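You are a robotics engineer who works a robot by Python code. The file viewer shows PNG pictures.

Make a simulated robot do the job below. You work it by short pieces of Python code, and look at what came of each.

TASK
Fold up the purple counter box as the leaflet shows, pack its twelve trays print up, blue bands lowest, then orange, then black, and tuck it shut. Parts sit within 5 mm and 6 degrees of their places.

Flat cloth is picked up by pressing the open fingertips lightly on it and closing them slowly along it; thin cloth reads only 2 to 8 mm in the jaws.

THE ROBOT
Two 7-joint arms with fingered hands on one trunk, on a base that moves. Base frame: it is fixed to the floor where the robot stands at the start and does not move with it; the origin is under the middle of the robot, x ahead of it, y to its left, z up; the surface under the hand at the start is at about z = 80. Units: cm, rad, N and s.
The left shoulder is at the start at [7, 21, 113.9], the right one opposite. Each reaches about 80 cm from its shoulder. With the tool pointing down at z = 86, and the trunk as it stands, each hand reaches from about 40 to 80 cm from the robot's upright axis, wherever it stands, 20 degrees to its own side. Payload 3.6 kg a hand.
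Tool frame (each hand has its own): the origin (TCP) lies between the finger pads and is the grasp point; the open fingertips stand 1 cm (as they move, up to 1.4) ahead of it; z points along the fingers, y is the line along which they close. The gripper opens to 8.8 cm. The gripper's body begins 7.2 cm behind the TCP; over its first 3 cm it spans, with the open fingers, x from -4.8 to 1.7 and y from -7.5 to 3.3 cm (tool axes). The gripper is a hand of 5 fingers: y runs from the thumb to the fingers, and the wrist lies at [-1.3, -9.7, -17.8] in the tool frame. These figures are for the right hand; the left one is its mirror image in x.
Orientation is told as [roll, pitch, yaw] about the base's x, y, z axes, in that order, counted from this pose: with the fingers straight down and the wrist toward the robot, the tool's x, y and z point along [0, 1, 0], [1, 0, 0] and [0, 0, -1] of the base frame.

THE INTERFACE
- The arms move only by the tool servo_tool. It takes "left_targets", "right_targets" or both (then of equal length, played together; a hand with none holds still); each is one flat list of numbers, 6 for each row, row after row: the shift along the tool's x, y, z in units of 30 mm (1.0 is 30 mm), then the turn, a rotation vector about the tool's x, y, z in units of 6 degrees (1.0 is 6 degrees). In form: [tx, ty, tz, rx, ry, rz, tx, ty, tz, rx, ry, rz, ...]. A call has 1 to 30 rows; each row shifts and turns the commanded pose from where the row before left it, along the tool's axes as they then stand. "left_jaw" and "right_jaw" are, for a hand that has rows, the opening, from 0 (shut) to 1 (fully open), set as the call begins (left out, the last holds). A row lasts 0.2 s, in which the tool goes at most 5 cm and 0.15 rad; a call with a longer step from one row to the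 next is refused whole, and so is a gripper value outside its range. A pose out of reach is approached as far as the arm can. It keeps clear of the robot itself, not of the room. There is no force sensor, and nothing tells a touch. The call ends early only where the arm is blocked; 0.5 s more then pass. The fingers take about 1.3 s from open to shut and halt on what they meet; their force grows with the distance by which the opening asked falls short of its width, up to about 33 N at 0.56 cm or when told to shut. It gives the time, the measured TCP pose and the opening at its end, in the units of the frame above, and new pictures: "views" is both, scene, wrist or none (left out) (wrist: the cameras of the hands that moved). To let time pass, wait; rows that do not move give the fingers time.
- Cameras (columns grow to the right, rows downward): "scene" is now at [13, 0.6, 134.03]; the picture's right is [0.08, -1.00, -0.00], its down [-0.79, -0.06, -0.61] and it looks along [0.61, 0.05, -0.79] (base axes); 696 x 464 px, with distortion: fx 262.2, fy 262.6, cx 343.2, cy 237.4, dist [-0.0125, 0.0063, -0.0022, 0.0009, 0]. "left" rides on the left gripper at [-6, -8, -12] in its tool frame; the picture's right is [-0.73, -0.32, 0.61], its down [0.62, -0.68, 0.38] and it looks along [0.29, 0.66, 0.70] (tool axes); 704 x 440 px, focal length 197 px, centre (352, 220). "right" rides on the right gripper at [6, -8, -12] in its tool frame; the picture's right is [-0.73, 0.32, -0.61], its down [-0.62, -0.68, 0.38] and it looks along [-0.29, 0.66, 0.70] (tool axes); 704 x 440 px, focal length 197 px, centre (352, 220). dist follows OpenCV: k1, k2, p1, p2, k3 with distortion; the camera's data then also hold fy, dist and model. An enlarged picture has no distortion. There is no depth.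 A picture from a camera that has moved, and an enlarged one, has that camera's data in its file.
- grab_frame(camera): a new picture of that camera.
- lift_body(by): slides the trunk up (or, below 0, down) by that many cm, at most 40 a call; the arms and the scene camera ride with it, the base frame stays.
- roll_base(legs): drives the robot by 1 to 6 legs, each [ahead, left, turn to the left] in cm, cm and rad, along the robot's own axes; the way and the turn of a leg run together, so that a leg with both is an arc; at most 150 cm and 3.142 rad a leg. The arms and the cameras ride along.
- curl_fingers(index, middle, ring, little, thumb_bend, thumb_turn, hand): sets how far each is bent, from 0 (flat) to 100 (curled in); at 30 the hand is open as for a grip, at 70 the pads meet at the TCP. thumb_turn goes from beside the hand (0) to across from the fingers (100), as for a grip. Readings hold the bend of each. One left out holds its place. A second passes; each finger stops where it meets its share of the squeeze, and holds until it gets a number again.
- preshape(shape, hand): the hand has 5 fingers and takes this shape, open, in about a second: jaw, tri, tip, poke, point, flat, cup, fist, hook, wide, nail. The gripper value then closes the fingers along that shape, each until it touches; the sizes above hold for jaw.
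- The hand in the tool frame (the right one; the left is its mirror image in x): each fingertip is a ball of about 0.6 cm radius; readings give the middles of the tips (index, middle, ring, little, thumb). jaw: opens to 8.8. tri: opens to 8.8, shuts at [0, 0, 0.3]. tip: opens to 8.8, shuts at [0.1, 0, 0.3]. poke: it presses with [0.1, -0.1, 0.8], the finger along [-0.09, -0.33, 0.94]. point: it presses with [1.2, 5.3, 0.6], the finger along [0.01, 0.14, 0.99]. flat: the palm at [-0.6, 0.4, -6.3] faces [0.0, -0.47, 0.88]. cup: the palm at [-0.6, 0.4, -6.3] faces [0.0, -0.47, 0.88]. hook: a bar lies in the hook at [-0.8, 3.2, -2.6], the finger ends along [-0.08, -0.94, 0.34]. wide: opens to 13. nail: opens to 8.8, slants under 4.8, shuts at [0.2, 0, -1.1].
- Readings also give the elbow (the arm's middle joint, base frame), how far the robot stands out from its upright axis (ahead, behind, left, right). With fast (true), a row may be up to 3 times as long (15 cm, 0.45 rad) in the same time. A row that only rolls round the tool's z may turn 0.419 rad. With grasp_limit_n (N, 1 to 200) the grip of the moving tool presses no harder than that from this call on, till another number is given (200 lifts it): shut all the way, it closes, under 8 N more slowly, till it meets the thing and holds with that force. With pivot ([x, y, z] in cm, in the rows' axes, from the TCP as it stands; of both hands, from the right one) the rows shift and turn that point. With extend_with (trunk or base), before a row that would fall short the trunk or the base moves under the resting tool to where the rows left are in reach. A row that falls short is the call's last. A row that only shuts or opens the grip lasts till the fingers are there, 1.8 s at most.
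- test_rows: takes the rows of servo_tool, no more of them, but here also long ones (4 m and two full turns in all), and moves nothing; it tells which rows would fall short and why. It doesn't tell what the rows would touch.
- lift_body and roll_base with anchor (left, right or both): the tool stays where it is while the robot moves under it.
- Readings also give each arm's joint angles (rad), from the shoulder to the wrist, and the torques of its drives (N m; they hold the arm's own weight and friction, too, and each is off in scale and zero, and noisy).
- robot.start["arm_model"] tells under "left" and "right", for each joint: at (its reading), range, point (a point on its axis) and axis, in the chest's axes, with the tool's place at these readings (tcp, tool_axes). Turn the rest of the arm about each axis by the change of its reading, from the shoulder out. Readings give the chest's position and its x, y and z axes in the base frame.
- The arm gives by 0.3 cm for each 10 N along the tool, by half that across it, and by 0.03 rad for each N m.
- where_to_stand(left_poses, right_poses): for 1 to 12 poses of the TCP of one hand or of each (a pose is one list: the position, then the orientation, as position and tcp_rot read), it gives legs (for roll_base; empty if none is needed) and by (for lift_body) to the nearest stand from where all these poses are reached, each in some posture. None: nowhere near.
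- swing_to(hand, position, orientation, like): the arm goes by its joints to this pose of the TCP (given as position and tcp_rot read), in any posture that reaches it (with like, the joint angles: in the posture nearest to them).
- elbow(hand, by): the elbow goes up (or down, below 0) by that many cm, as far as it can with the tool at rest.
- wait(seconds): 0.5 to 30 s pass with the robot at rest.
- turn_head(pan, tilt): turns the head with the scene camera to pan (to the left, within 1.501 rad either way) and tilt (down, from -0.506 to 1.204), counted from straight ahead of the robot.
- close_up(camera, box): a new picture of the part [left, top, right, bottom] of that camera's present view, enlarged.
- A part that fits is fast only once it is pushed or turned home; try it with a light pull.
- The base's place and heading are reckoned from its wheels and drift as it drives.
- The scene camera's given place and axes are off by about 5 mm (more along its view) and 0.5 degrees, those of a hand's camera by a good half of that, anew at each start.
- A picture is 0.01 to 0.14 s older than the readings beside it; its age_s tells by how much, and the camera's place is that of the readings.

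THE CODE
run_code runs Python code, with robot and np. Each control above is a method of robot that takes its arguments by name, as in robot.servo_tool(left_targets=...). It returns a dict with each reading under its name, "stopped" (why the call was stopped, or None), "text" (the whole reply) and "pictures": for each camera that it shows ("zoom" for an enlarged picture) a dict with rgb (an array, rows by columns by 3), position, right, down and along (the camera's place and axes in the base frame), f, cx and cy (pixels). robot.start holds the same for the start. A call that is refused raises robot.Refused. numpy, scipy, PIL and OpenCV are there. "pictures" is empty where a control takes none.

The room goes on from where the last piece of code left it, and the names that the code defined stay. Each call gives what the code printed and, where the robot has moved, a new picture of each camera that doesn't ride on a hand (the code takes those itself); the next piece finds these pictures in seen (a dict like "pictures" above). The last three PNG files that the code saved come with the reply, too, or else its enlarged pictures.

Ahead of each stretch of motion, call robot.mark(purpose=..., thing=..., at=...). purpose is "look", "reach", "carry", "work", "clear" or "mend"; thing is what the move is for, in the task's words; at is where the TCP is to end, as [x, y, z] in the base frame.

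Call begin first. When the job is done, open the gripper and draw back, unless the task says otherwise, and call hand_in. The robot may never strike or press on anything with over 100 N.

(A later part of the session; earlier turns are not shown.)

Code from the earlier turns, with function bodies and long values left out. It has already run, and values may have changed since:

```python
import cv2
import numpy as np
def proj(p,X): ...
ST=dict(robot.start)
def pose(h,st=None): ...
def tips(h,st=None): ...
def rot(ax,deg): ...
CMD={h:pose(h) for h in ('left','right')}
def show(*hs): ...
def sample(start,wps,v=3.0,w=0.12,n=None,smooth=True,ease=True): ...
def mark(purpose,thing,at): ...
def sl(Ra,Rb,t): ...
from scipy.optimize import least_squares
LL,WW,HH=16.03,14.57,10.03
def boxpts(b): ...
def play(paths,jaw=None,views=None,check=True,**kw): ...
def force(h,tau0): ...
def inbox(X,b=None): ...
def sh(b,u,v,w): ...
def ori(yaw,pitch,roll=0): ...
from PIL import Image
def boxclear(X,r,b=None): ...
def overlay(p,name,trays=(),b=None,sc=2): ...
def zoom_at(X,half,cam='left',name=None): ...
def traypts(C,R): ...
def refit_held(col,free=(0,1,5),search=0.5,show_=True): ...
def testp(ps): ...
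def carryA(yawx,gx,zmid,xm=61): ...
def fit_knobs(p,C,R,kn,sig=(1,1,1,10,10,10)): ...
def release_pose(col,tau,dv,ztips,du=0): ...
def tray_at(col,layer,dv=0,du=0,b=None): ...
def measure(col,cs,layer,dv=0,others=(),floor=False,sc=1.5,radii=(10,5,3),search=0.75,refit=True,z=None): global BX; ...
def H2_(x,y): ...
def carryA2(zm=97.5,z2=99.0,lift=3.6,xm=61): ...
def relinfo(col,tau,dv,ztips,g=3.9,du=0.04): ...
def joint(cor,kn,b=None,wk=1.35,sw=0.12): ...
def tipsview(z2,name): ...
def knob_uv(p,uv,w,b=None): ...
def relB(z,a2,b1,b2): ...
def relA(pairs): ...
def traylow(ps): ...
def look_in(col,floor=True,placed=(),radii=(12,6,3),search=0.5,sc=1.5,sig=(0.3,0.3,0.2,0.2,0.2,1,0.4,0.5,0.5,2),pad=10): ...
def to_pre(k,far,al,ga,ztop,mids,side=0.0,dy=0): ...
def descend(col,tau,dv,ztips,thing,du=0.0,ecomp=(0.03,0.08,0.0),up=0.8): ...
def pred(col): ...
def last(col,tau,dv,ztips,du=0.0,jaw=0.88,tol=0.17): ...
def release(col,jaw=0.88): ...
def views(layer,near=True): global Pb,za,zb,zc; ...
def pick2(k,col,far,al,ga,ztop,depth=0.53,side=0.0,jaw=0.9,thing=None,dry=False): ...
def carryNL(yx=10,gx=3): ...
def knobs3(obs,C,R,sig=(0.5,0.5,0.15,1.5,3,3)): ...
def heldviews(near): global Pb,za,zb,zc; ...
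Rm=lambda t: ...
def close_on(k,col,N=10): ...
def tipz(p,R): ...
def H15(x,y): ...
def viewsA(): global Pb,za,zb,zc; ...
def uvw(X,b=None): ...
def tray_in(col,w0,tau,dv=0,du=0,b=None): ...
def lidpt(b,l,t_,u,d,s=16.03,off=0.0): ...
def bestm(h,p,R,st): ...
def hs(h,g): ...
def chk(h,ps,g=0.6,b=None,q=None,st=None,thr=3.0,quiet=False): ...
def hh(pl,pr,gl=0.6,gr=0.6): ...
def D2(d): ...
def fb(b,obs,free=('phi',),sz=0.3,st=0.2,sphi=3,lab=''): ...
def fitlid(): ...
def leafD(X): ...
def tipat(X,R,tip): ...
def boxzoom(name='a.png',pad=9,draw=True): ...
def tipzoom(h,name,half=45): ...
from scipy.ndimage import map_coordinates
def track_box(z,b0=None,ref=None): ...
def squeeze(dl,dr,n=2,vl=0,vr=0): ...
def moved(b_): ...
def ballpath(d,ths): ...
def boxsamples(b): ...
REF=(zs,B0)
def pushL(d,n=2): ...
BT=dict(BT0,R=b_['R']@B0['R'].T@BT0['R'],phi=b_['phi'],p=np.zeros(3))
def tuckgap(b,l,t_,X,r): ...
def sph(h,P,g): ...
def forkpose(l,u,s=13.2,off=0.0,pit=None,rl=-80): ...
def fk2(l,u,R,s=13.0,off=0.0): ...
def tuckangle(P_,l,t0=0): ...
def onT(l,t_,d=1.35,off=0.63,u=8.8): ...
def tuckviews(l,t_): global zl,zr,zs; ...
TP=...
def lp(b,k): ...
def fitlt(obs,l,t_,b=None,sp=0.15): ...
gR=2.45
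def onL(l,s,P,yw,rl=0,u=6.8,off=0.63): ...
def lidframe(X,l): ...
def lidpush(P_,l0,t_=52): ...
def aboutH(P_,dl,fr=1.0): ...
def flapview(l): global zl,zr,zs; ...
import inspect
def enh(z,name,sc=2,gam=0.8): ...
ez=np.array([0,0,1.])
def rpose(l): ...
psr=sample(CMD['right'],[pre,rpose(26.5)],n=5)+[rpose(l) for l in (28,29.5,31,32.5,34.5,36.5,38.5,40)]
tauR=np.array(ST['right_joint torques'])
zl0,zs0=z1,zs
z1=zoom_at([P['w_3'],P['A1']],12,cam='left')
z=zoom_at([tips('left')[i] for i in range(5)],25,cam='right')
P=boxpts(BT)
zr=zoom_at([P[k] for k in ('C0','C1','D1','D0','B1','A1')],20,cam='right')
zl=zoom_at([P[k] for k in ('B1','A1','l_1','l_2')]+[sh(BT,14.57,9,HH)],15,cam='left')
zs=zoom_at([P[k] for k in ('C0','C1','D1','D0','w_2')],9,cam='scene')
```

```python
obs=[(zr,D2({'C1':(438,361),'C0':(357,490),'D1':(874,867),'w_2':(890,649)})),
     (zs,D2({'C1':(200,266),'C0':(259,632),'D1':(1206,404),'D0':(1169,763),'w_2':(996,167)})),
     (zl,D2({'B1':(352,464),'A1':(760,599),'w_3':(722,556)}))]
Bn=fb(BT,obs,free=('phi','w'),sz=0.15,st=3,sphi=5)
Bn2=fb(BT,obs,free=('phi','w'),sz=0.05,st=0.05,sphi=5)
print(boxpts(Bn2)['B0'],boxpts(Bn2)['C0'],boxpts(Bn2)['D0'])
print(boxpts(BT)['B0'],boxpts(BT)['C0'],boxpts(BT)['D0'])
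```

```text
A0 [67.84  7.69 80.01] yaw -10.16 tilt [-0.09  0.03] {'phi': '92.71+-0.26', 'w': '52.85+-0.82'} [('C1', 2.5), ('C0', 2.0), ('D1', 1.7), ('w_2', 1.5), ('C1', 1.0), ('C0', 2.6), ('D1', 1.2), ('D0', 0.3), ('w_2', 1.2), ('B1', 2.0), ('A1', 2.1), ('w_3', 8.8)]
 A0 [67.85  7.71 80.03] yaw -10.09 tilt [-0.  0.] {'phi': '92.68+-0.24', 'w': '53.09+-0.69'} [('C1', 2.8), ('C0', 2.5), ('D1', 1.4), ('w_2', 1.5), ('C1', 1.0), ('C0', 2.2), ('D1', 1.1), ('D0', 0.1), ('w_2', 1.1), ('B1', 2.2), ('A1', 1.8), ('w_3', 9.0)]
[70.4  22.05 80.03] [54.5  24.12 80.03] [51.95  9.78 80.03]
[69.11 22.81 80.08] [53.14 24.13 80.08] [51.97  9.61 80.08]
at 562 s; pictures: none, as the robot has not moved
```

```python
BTold=dict(BT); BT=dict(Bn2,l=35,t=52,w=54); BT['p']=BT['p']+[0,0,0.03]
U=BT['R'][:,0].copy(); V=BT['R'][:,1].copy(); YB=np.degrees(np.arctan2(-BT['R'][0,0],BT['R'][1,0])); print(U,V,YB)
zq=zoom_at([lp(BT,k) for k in ('l_1','l_2','d','e')],14,cam='right'); overlay(zq,'c.png',[],None,sc=2)
print({k:(proj(zq,lp(BT,k))[0]*2).round(0) for k in TP}); print({k:(proj(zl,lp(BT,k))[0]*2).round(0) for k in TP})
print(lidpush(pose('right'),24))
for h in ('left','right'): print([lidframe(x,35).round(2) for x in tips(h)])
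```

```text
[ 0.18  0.98 -0.  ] [-0.98  0.18  0.  ] -10.091343942969374
{'l_2': array([433.,  76.]), 'l_1': array([1013.,  767.]), 'a': array([439.,  83.]), 'b': array([388.,  97.]), 'c': array([382., 116.]), 'd': array([399., 150.]), 'e': array([956., 811.]), 'f': array([983., 830.]), 'g': array([998., 822.]), 'h': array([1007.,  760.])}
{'l_2': array([536., 132.]), 'l_1': array([1225.,  437.]), 'a': array([545., 135.]), 'b': array([555., 150.]), 'c': array([576., 163.]), 'd': array([616., 182.]), 'e': array([1293.,  480.]), 'f': array([1305.,  484.]), 'g': array([1291.,  475.]), 'h': array([1219.,  435.])}
(np.float64(33.75), np.str_('idx'), -0.01, 1.36, array([ 6.4, 16.9, -3.7]))
[array([12.27, 12.03,  2.17]), array([12.77, 10.72,  1.59]), array([13.5 ,  9.71,  1.17]), array([14.86,  9.05,  0.43]), array([10.62, 12.24, -1.54])]
[array([ 8.41, 15.51,  0.88]), array([ 7.09, 15.28,  1.17]), array([ 5.63, 15.24,  1.84]), array([ 4.56, 16.01,  2.54]), array([ 6.44, 16.94, -3.52])]
at 562 s; pictures: c.png
```

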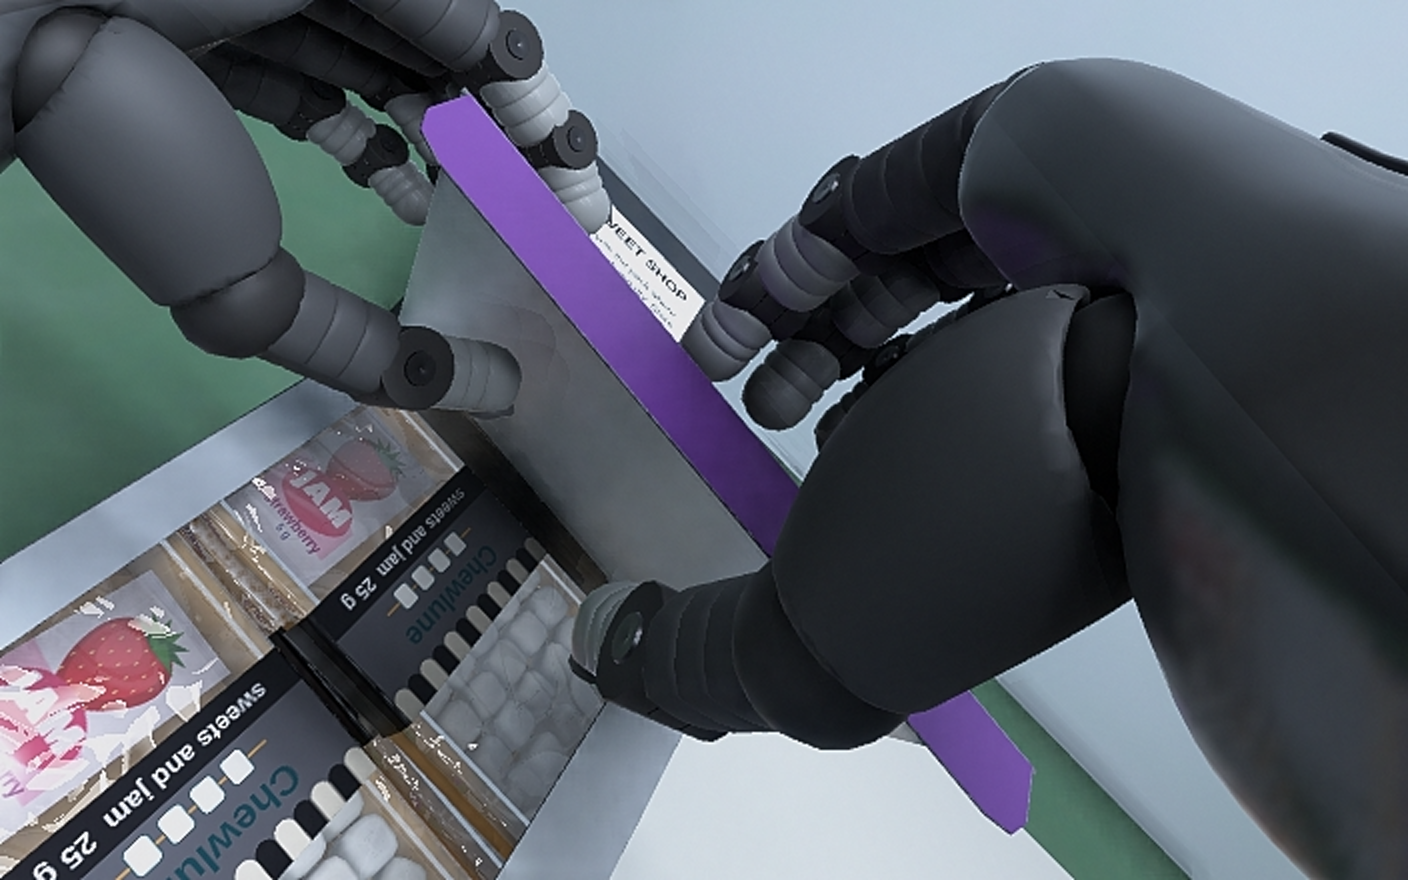

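```python
BT['l']=33.5
pl,Rl=CMD['left']; RW=ori(YB-14,36,-52)
ILt=np.array(ST['left_fingertips'])[0]; print(ST['left_fingertips'])
def onN(v,w,gap): return tipat(sh(BT,WW,v,w)+U*(0.6+gap),RW,ILt)
PN=onN(2.2,7.5,1.2); print(uvw(PN[0],BT),inbox(PN[0]+PN[1]@[-6,-8,-12],BT))
psl=sample(CMD['left'],[(pl+3*U+0.1*V,Rl),(pl+6.5*U+0.2*V-1.2*ez,sl(Rl,RW,0.12)),(PN[0]+2.2*U+5*ez,sl(Rl,RW,0.65)),PN],v=2.2,w=0.11)
chk('left',psl,1.96); print(testp(psl))
for j,p_ in enumerate(psl):
    X,r,Nm=sph('left',p_,1.96); c=boxclear(X,r,BT); print(j,[(k,round(c[k][0],2),Nm[c[k][1]]) for k in ('l','N')])
print(hh(psl,[CMD['right']]*len(psl),1.96,gR))
X,r,Nm=sph('left',PN,1.96); Y=np.array([uvw(x,BT) for x in X]); i=np.argsort(Y[:,0]-r)[:6]; print([(Nm[k],Y[k].round(1)) for k in i])
```

```text
[[-0.52, 2.01, 0.27], [1.0, 1.96, 0.29], [2.28, 2.1, 0.03], [3.6, 2.18, -1.01], [0.03, -2.01, 0.29]]
(np.float64(17.307371126793583), np.float64(3.513793395840159), np.float64(6.121526421786233)) [26.02 15.31 11.22]
left 11 {'N': (1.21, 'idx', 10), 'Kw': (2.16, 'mid', 10), 'n': (2.38, 'idx', 9), 'l': (0.31, 'ring', 0)} arm: m 0.26 clr 7.7 err 0.0 [ 0.46  0.52 -0.07  0.59 -0.86  1.16  1.81] [ 36.  42. 103.]
every row is in reach
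0 [('l', np.float64(0.31), 'ring'), ('N', np.float64(7.12), 'lit')]
1 [('l', np.float64(1.21), 'th'), ('N', np.float64(7.84), 'lit')]
2 [('l', np.float64(2.36), 'th'), ('N', np.float64(8.2), 'th')]
3 [('l', np.float64(3.74), 'th'), ('N', np.float64(7.48), 'th')]
4 [('l', np.float64(4.02), 'idx'), ('N', np.float64(6.15), 'th')]
5 [('l', np.float64(4.08), 'idx'), ('N', np.float64(4.99), 'th')]
6 [('l', np.float64(4.06), 'idx'), ('N', np.float64(4.24), 'th')]
7 [('l', np.float64(3.94), 'idx'), ('N', np.float64(4.16), 'th')]
8 [('l', np.float64(3.47), 'idx'), ('N', np.float64(3.01), 'idx')]
9 [('l', np.float64(3.13), 'idx'), ('N', np.float64(1.8), 'idx')]
10 [('l', np.float64(3.13), 'idx+'), ('N', np.float64(1.21), 'idx')]
(4.2, 'th', 'idx', 0)
[('idx', array([16.4,  2.2,  7.5])), ('idx+', array([17. ,  2.1,  8.2])), ('mid', array([17. ,  1.3,  6.5])), ('idx+', array([17.6,  1.9,  8.9])), ('th', array([17.6,  5. ,  4.9])), ('mid+', array([17.6,  1.2,  7.2]))]
at 562 s; pictures: scene
```

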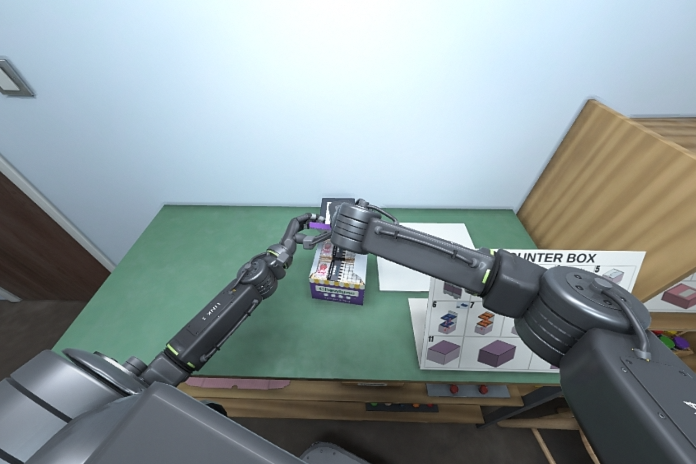

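```python
RW=ori(YB-12,33,-52)
PN=onN(2.4,7.5,1.2)
psl=sample(CMD['left'],[(pl+3*U+0.1*V,Rl),(pl+6.5*U+0.2*V-1.2*ez,sl(Rl,RW,0.12)),(PN[0]+2.2*U+5*ez,sl(Rl,RW,0.65)),PN],v=2.2,w=0.11)
chk('left',psl+[onN(2.4,7.5,-1.2)],1.96); t=testp(psl+[onN(2.4,7.5,-1.2)]); print(t)
if 'every row' in t:
    mark('mend','counter box',PN[0])
    r=play({'left':psl})
    show()
    P=boxpts(BT)
    zl=zoom_at([P[k] for k in ('B1','A1','C1','D1','l_2')],12,cam='left'); overlay(zl,'b.png',[],BT,sc=2)
    zs=zoom_at([P[k] for k in ('C0','C1','D1','D0','w_2')],9,cam='scene'); overlay(zs,'a.png',[],BT,sc=2)
```

```text
left 12 {'N': (-0.62, 'idx+', 11), 'Kw': (0.76, 'ring', 11), 'n': (0.6, 'idx+', 11), 'l': (0.31, 'ring', 0)} arm: m 0.38 clr 7.7 err 0.0 [ 0.34  0.52 -0.1   0.83 -0.87  0.97  1.93] [ 33.  43. 102.]
every row is in reach
left p [66.99 25.44 86.45] z [ 0.02 -0.86 -0.52] y [ 0.78 -0.32  0.55] err [-0.1   0.23  0.19] 0.2deg gap 2.87 q [ 0.35  0.56 -0.11  0.78 -0.82  1.02  1.91]
right p [ 58.95  16.6  102.97] z [ 0.29  0.04 -0.96] y [0.95 0.14 0.29] err [-0.05  0.07 -0.02] 0.3deg gap 3.53 q [ 1.3  -0.09 -1.54  1.42  0.46 -1.09  1.16]
at 565 s; pictures: scene, b.png, a.png
```

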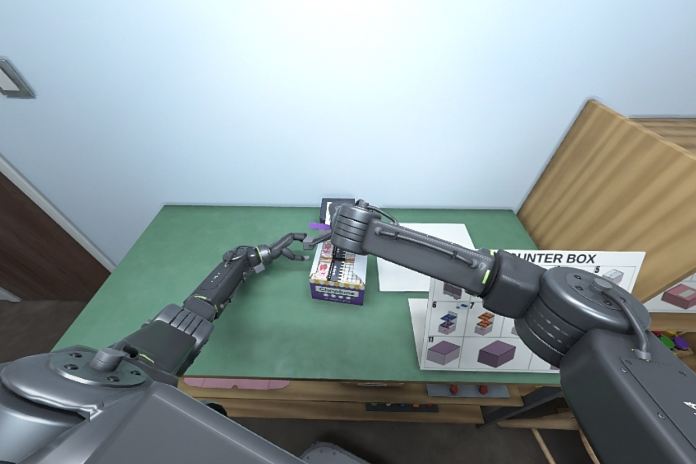

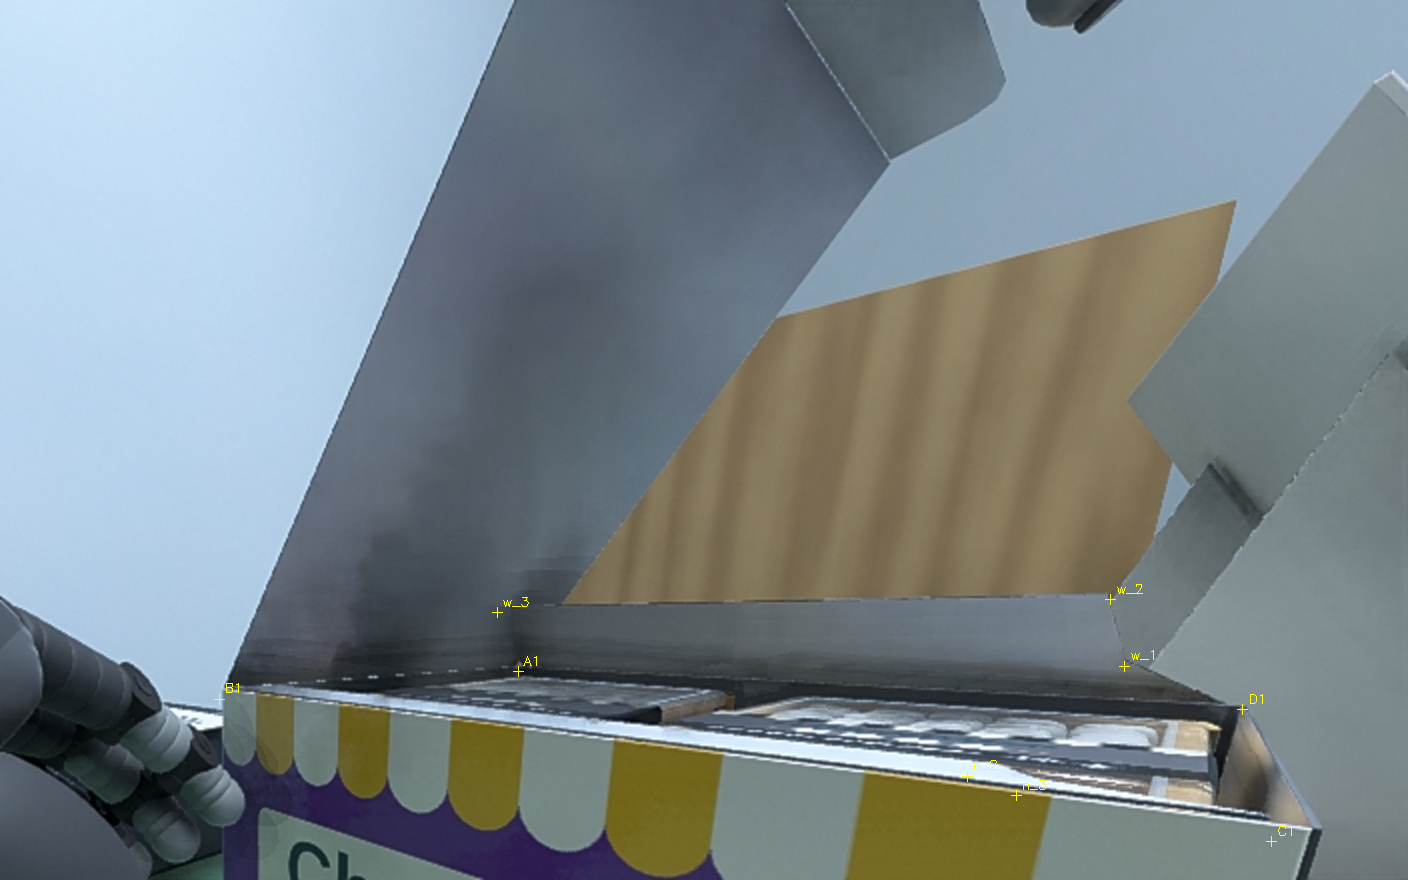

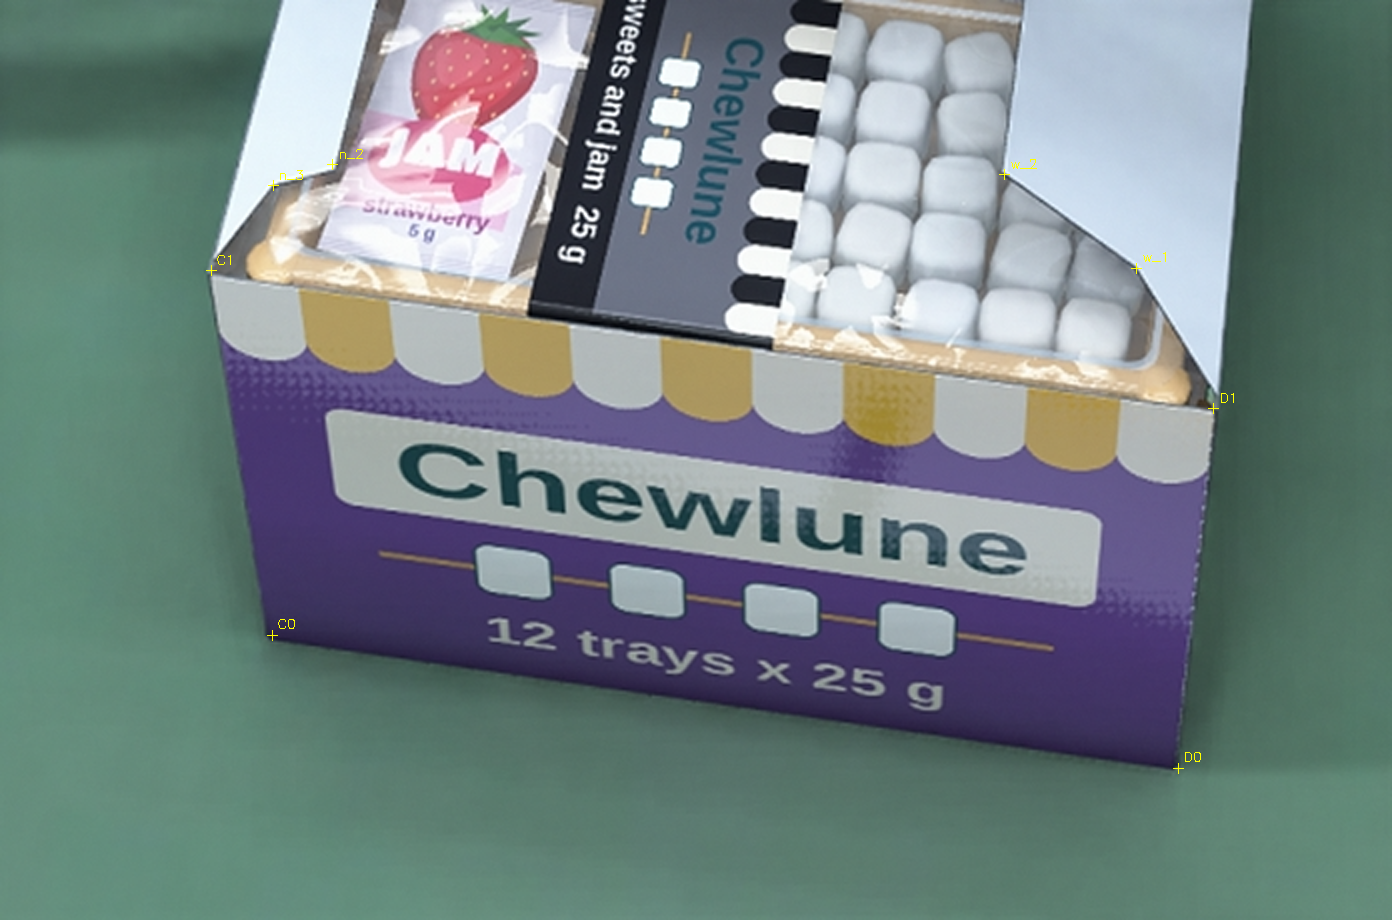

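```python
print(REF[1]['phi'],REF[1]['p'],REF[0]['position'],zs['position'],zs0['position'])
zs1=boxzoom()
```

```text
88.0 [67.86  8.39 80.09] [ 14.48  15.45 146.66] [ 14.72  15.44 146.54] [ 14.66  15.45 146.53]
at 565 s; pictures: a.png
```

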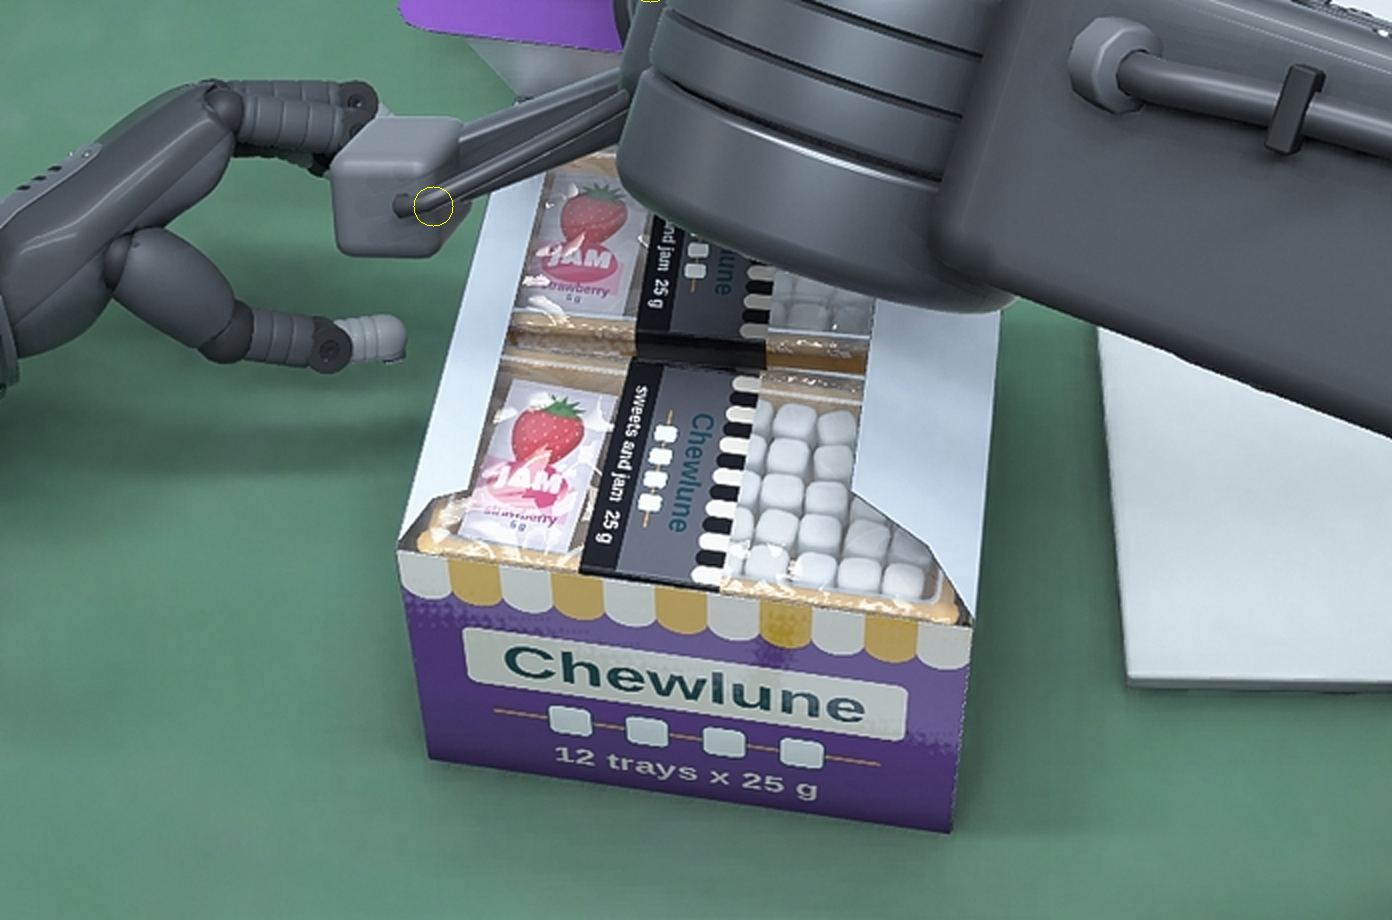

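```python
def edgefit(z,X0,X1,nrm,n=60,half=0.45,inner=None):
    # edge between the green table and the box along X0..X1 (horizontal), nrm points outward
    im=cv2.GaussianBlur(np.asarray(z['rgb']).astype(np.float32),(0,0),0.7); pts=[]
    ts=np.linspace(half,-half,91)
    for s in np.linspace(0,1,n):
        X=X0+s*(X1-X0)+ts[:,None]*nrm; uv=proj(z,X)[:,::-1].T
        c=np.stack([map_coordinates(im[...,k],uv,order=1,mode='nearest') for k in range(3)],1)
        ch=(c[:,1]-0.5*(c[:,0]+c[:,2]))/(c.mean(1)+20)
        o=ch[:8].mean(); i_=ch[-8:].mean()
        if o<0.1 or o-i_<0.07: continue
        g=c[:,1]-0.5*(c[:,0]+c[:,2]); mid=0.5*(g[:8].mean()+g[-8:].mean()); k=np.argmax(g<mid)
        if k==0: continue
        t=ts[k-1]+(ts[k]-ts[k-1])*(g[k-1]-mid)/(g[k-1]-g[k]); pts.append((s*np.linalg.norm(X1-X0),t))
    pts=np.array(pts); f=least_squares(lambda x:x[0]+x[1]*pts[:,0]-pts[:,1],[0,0],loss='soft_l1',f_scale=0.01)
    d=(X1-X0)/np.linalg.norm(X1-X0); e=d+f.x[1]*nrm; return X0+f.x[0]*nrm,e/np.linalg.norm(e),len(pts),f.fun.std()
def measphi(z,b,vN=(5,15.3),vT=(8,15.3),quiet=False):
    Ub,Vb=b['R'][:,0],b['R'][:,1]
    N=edgefit(z,sh(b,WW,vN[0],HH),sh(b,WW,vN[1],HH),Ub,half=0.7); T=edgefit(z,sh(b,0,vT[0],HH),sh(b,0,vT[1],HH),-Ub,half=0.7); F=edgefit(z,sh(b,0.6,LL,0),sh(b,WW-0.6,LL,0),Vb,half=0.7)
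    a=lambda e:np.degrees(np.arctan2(e[1],e[0]))%360
    aF=a(F[1]); 
    if not quiet: print('yaw %.2f phiN %.2f phiT %.2f'%(aF-90,a(N[1])-aF,a(T[1])-aF),[(x[2],round(x[3],3)) for x in (N,T,F)],'offs N %.2f T %.2f F %.2f'%(uvw(N[0]+N[1]*8,b)[0]-WW,uvw(T[0]+T[1]*5,b)[0],uvw(F[0]+F[1]*7,b)[1]-LL))
    return N,T,F
measphi(zs0,BTold,vN=(6,15.3),vT=(3,15.3)); measphi(zs0,BTold,vN=(6,15.3)); measphi(zs1,BT); measphi(REF[0],REF[1],vN=(2,15),vT=(8,15));
```

```text
yaw -4.51 phiN 89.97 phiT 90.26 [(60, np.float64(0.006)), (60, np.float64(0.009)), (60, np.float64(0.024))] offs N 0.13 T 0.03 F 0.13
yaw -4.51 phiN 89.97 phiT 90.17 [(60, np.float64(0.006)), (60, np.float64(0.008)), (60, np.float64(0.024))] offs N 0.13 T -0.01 F 0.13
yaw -9.85 phiN 91.76 phiT 91.98 [(57, np.float64(0.009)), (60, np.float64(0.007)), (60, np.float64(0.025))] offs N 0.03 T -0.11 F 0.07
Traceback (most recent call last):
  File "code396", line 23, in <module>
    measphi(zs0,BTold,vN=(6,15.3),vT=(3,15.3)); measphi(zs0,BTold,vN=(6,15.3)); measphi(zs1,BT); measphi(REF[0],REF[1],vN=(2,15),vT=(8,15));
                                                                                                 ~~~~~~~^^^^^^^^^^^^^^^^^^^^^^^^^^^^^^^^^^^
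  File "code396", line 18, in measphi
    N=edgefit(z,sh(b,WW,vN[0],HH),sh(b,WW,vN[1],HH),Ub,half=0.7); T=edgefit(z,sh(b,0,vT[0],HH),sh(b,0,vT[1],HH),-Ub,half=0.7); F=edgefit(z,sh(b,0.6,LL,0),sh(b,WW-0.6,LL,0),Vb,half=0.7)
                                                                    ~~~~~~~^^^^^^^^^^^^^^^^^^^^^^^^^^^^^^^^^^^^^^^^^^^^^^^^^^
  File "code396", line 14, in edgefit
    pts=np.array(pts); f=least_squares(lambda x:x[0]+x[1]*pts[:,0]-pts[:,1],[0,0],loss='soft_l1',f_scale=0.01)
                         ~~~~~~~~~~~~~^^^^^^^^^^^^^^^^^^^^^^^^^^^^^^^^^^^^^^^^^^^^^^^^^^^^^^^^^^^^^^^^^^^^^^^^
  File "code396", line 14, in <lambda>
    pts=np.array(pts); f=least_squares(lambda x:x[0]+x[1]*pts[:,0]-pts[:,1],[0,0],loss='soft_l1',f_scale=0.01)
                                                          ~~~^^^^^
IndexError: too many indices for array: array is 1-dimensional, but 2 were indexed
at 565 s; pictures: none, as the robot has not moved
```

```python
def box_from_edges(z,b,off=(0.13,0.01,0.13),**kw):
    N,T,F=measphi(z,b,**kw); a=lambda e:np.degrees(np.arctan2(e[1],e[0]))%360
    yaw=a(F[1])-90-0.07; phi=0.6*(a(N[1])-0.07)+0.4*(a(T[1])-0.27)-a(F[1]); Rb=rot([0,0,1],yaw+90)
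    c=dict(b,R=Rb,phi=phi,p=np.array([0,0,80.08]))
    # offsets so that the edges fall where they fell in the square reference
    du=0.5*((uvw(N[0]+N[1]*6,c)[0]-WW-off[0])+(uvw(T[0]+T[1]*4,c)[0]-off[1])); dv=uvw(F[0]+F[1]*7,c)[1]-LL-off[2]
    c['p']=sh(c,du,dv,0); return c
def setBT(b):
    global BT,U,V,YB
    BT=b; U=BT['R'][:,0].copy(); V=BT['R'][:,1].copy(); YB=np.degrees(np.arctan2(-BT['R'][0,0],BT['R'][1,0])); print('BT',BT['p'].round(2),'yaw %.2f phi %.2f'%(YB,BT['phi']))
print(BT['p']); setBT(box_from_edges(zs1,BT))
print(np.round(uvw(tips('left')[0],BT),2))
tauL=np.array(ST['left_joint torques'])
d=uvw(tips('left')[0],BT)[0]-WW-0.62+0.25
mark('mend','counter box',CMD['left'][0]-d*U)
pushL(d,n=4)
zs1=boxzoom(); b_=box_from_edges(zs1,BT); print(b_['p'],b_['phi']); show('left')
```

```text
[67.85  7.71 80.06]
yaw -9.85 phiN 91.76 phiT 91.98 [(57, np.float64(0.009)), (60, np.float64(0.007)), (60, np.float64(0.025))] offs N 0.03 T -0.11 F 0.07
BT [67.91  7.41 80.08] yaw -9.92 phi 91.70
[16.83  2.62  7.67]
[14.88  2.38  7.56]
yaw -11.17 phiN 90.87 phiT 91.02 [(49, np.float64(0.124)), (60, np.float64(0.007)), (60, np.float64(0.02))] offs N -0.13 T -0.28 F 0.20
[67.55  6.69 80.08] 90.78305519042077
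left p [66.88 23.48 86.34] z [ 0.02 -0.86 -0.52] y [ 0.78 -0.31  0.55] err [0.11 0.13 0.08] 0.3deg gap 2.88 q [ 0.34  0.54 -0.12  0.83 -0.83  0.97  1.92]
at 566 s; pictures: scene, a.png
```

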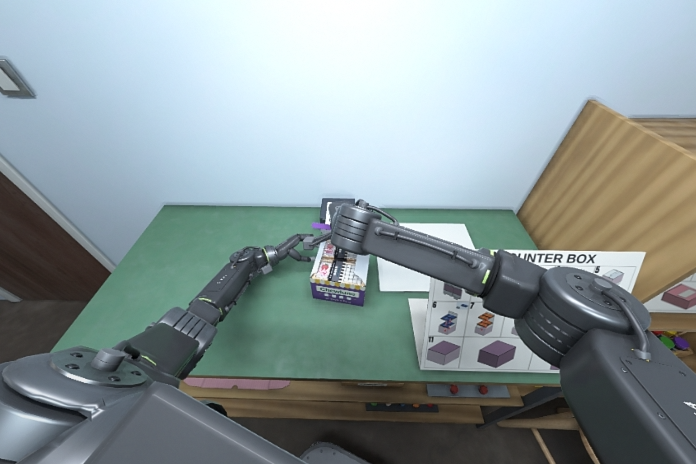

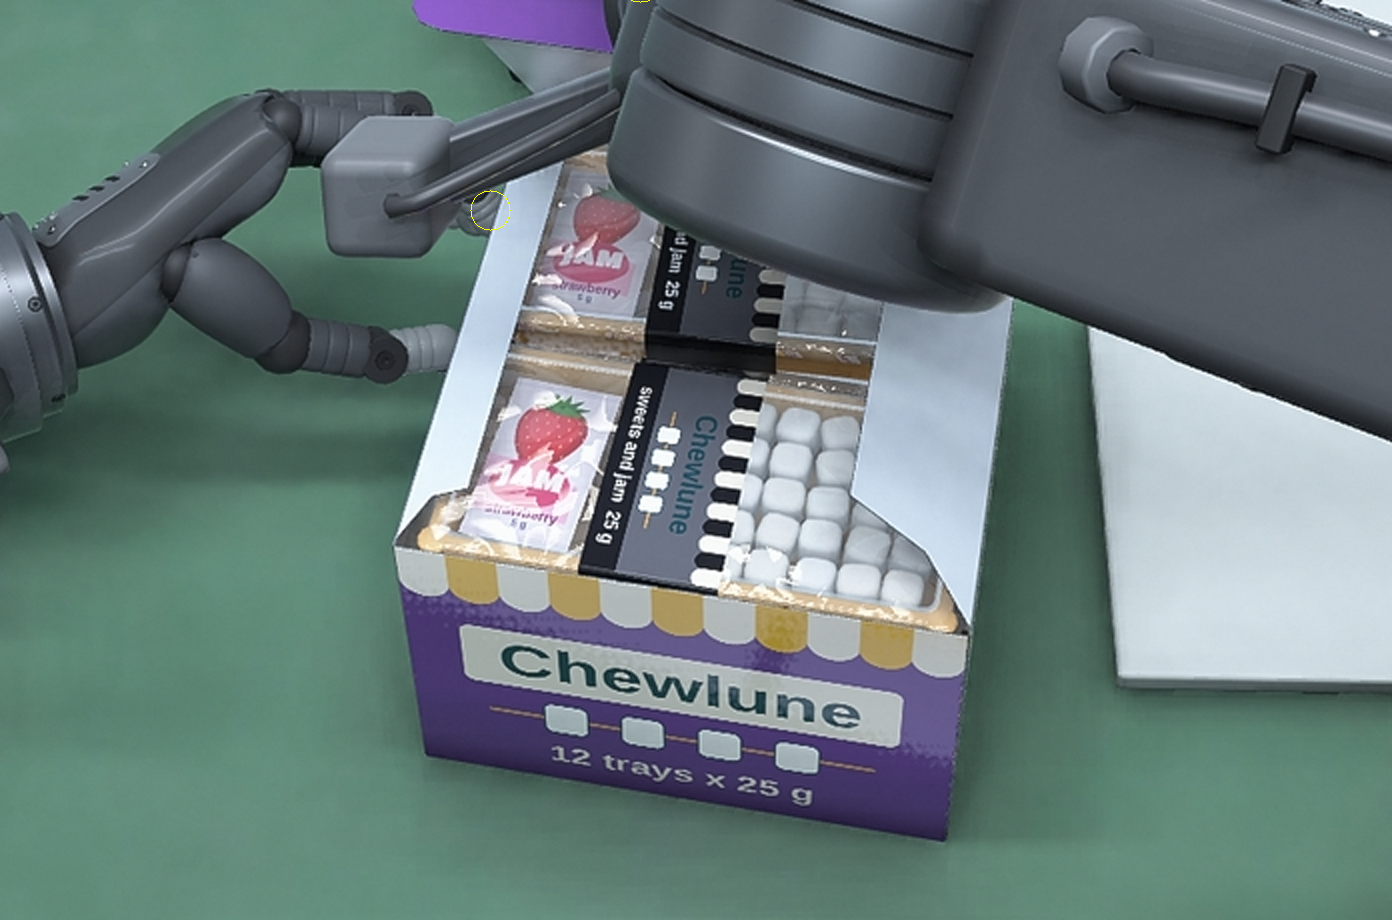

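```python
setBT(b_)
mark('mend','counter box',CMD['left'][0]-0.35*U)
pushL(0.35,n=2)
zs1=boxzoom(); b_=box_from_edges(zs1,BT,vN=(8,15.3)); print(b_['p'],b_['phi']); setBT(b_)
P=boxpts(BT)
zl=zoom_at([P[k] for k in ('B1','A1','C1','D1','l_2')],12,cam='left'); overlay(zl,'b.png',[],BT,sc=2)
zr=zoom_at([P[k] for k in ('C0','C1','D1','D0','B1','A1')],20,cam='right'); overlay(zr,'c.png',[],BT,sc=2)
```

```text
BT [67.55  6.69 80.08] yaw -11.24 phi 90.78
[15.05  2.69  7.46]
yaw -11.99 phiN 90.07 phiT 90.12 [(46, np.float64(0.014)), (60, np.float64(0.012)), (60, np.float64(0.022))] offs N 0.05 T -0.17 F 0.17
[67.3   6.18 80.08] 89.94060250771156
BT [67.3   6.18 80.08] yaw -12.06 phi 89.94
at 567 s; pictures: scene, a.png, b.png, c.png
```

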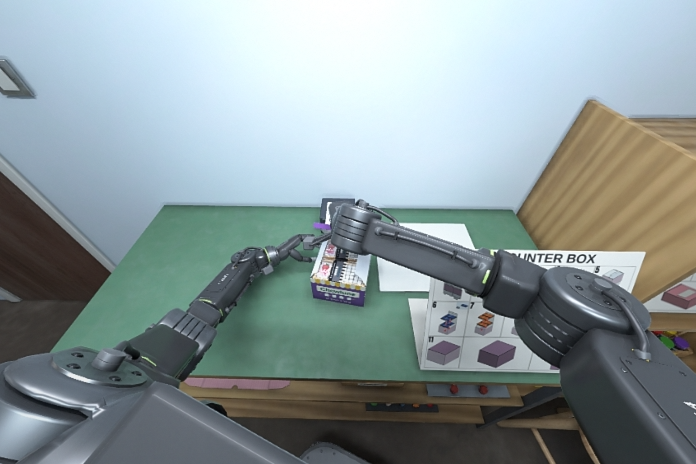

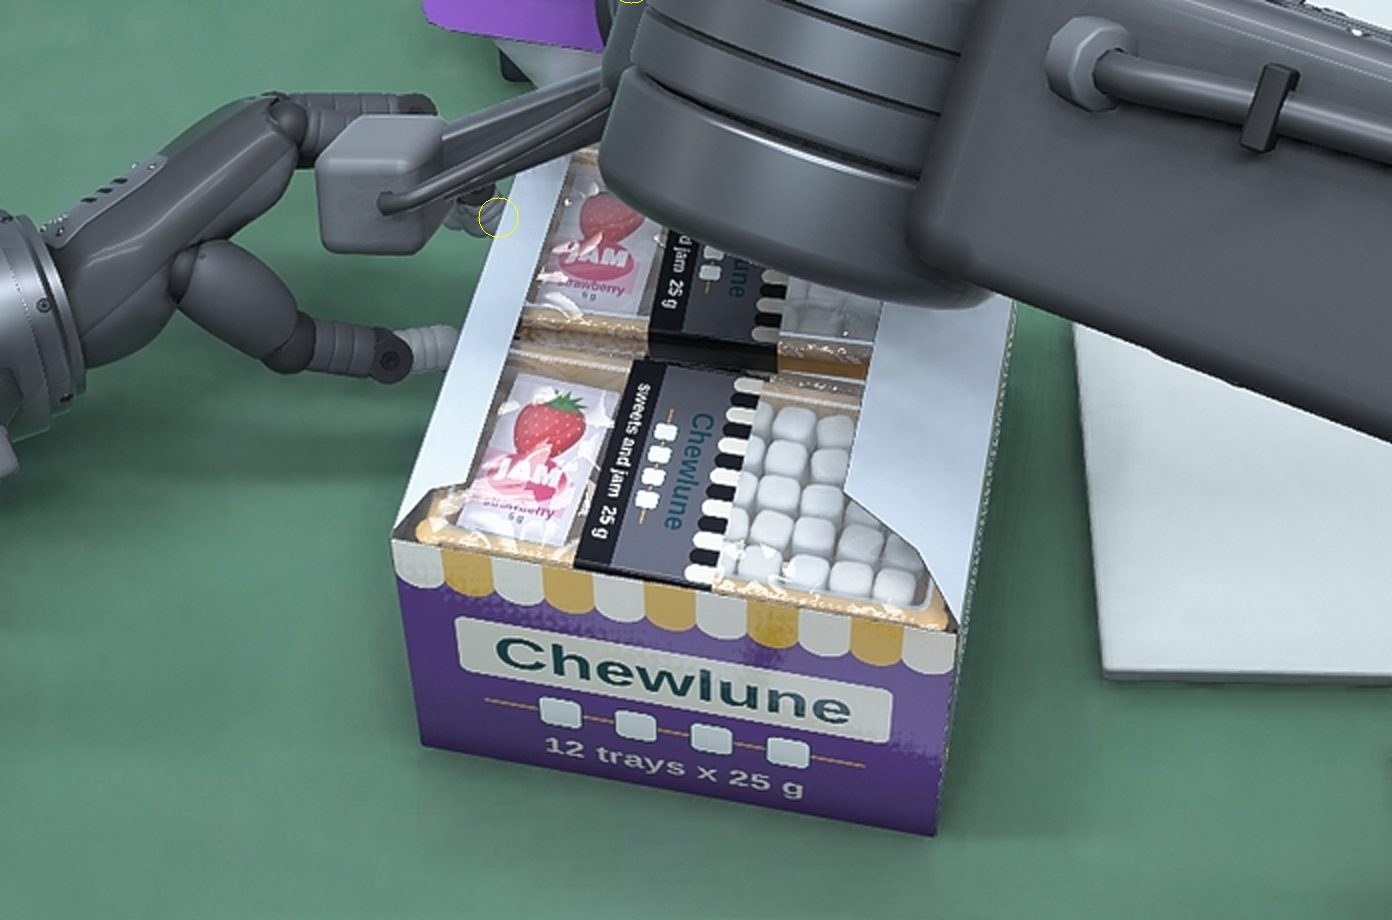

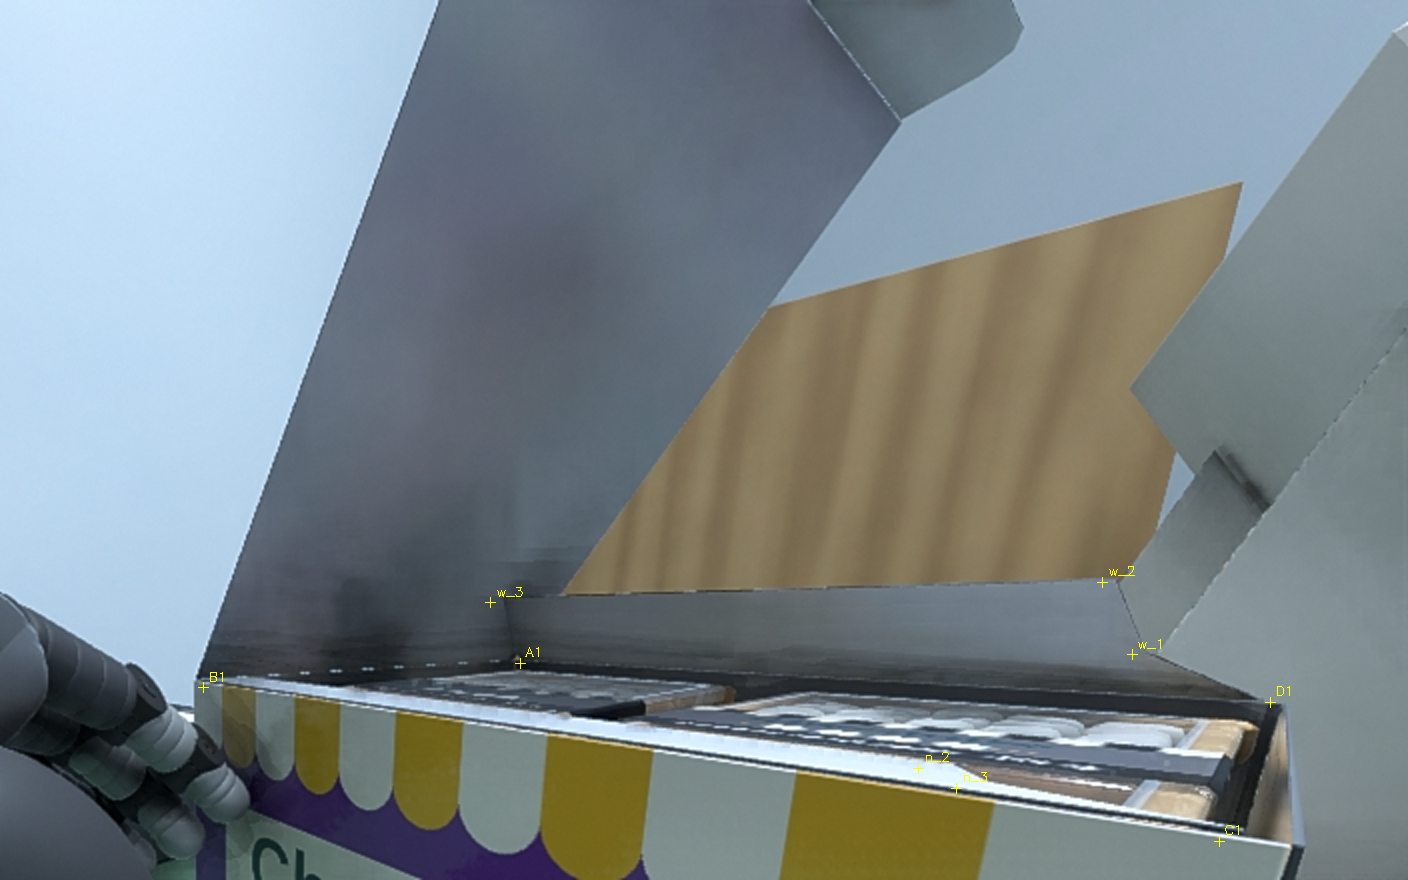

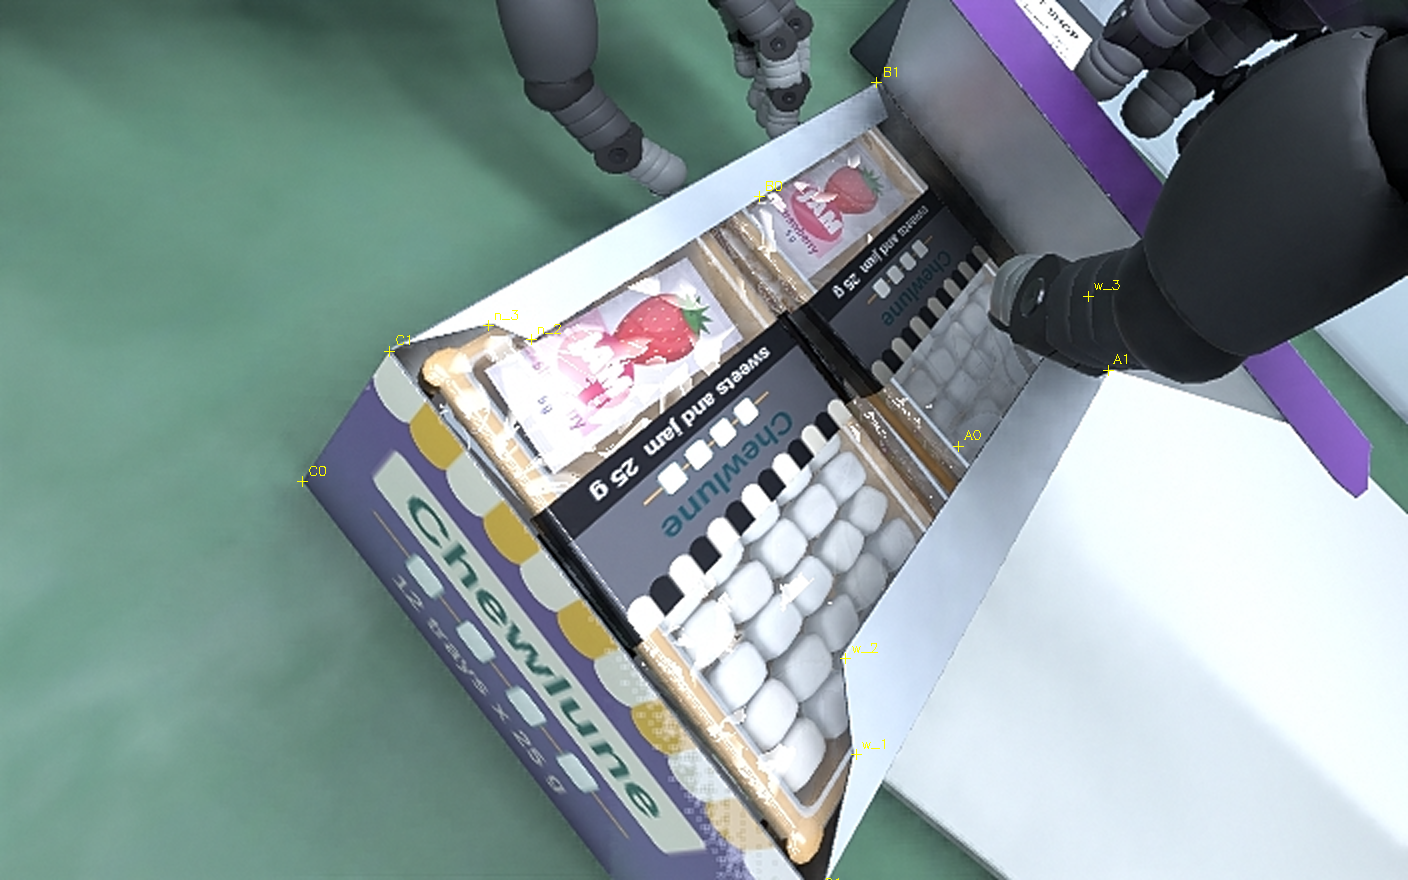

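```python
def rectify(z,b,w,name,sc=55,u0=-1,u1=15.6,v0=-1,v1=17):
    us=np.arange(u1,u0,-1/sc); vs=np.arange(v0,v1,1/sc); UU,VV=np.meshgrid(us,vs)
    X=b['p']+(UU[...,None]+VV[...,None]/np.tan(np.radians(b['phi'])))*b['R'][:,0]+VV[...,None]*b['R'][:,1]+w*b['R'][:,2]
    uv=proj(z,X.reshape(-1,3)).reshape(*UU.shape,2).astype(np.float32)
    im=cv2.remap(np.asarray(z['rgb']).astype(np.uint8),uv[...,0],uv[...,1],cv2.INTER_CUBIC)
    px=lambda u,v:(int(round((u1-u)*sc)),int(round((v-v0)*sc)))
    cv2.rectangle(im,px(0,0),px(WW,LL),(255,255,0),1)
    for cv_ in (LL/4,3*LL/4):
        cv2.drawMarker(im,px(WW/2,cv_),(255,0,0),cv2.MARKER_CROSS,15,1)
        for a in (-1,1):
            for n in (-1,1): cv2.circle(im,px(WW/2+a*6.63,cv_+n*3.18),int(0.3*sc),(255,0,0),1)
    if name: Image.fromarray(im).save(name)
    return im
zr2=zoom_at([P[k] for k in ('C1','D1','B1','A1')],6,cam='right')
i1=rectify(zr2,BT,9.475,None); i2=rectify(zs1,dict(BT,p=BT['p']+0.07*U+0.1*V),9.475,None); i0=rectify(zs0,dict(BTold,p=BTold['p']+0.07*BTold['R'][:,0]+0.1*BTold['R'][:,1]),9.475,None)
Image.fromarray(i1).save('c.png'); Image.fromarray(np.hstack([i0,i2])).save('a.png')
```

```text
at 567 s; pictures: c.png, a.png
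```

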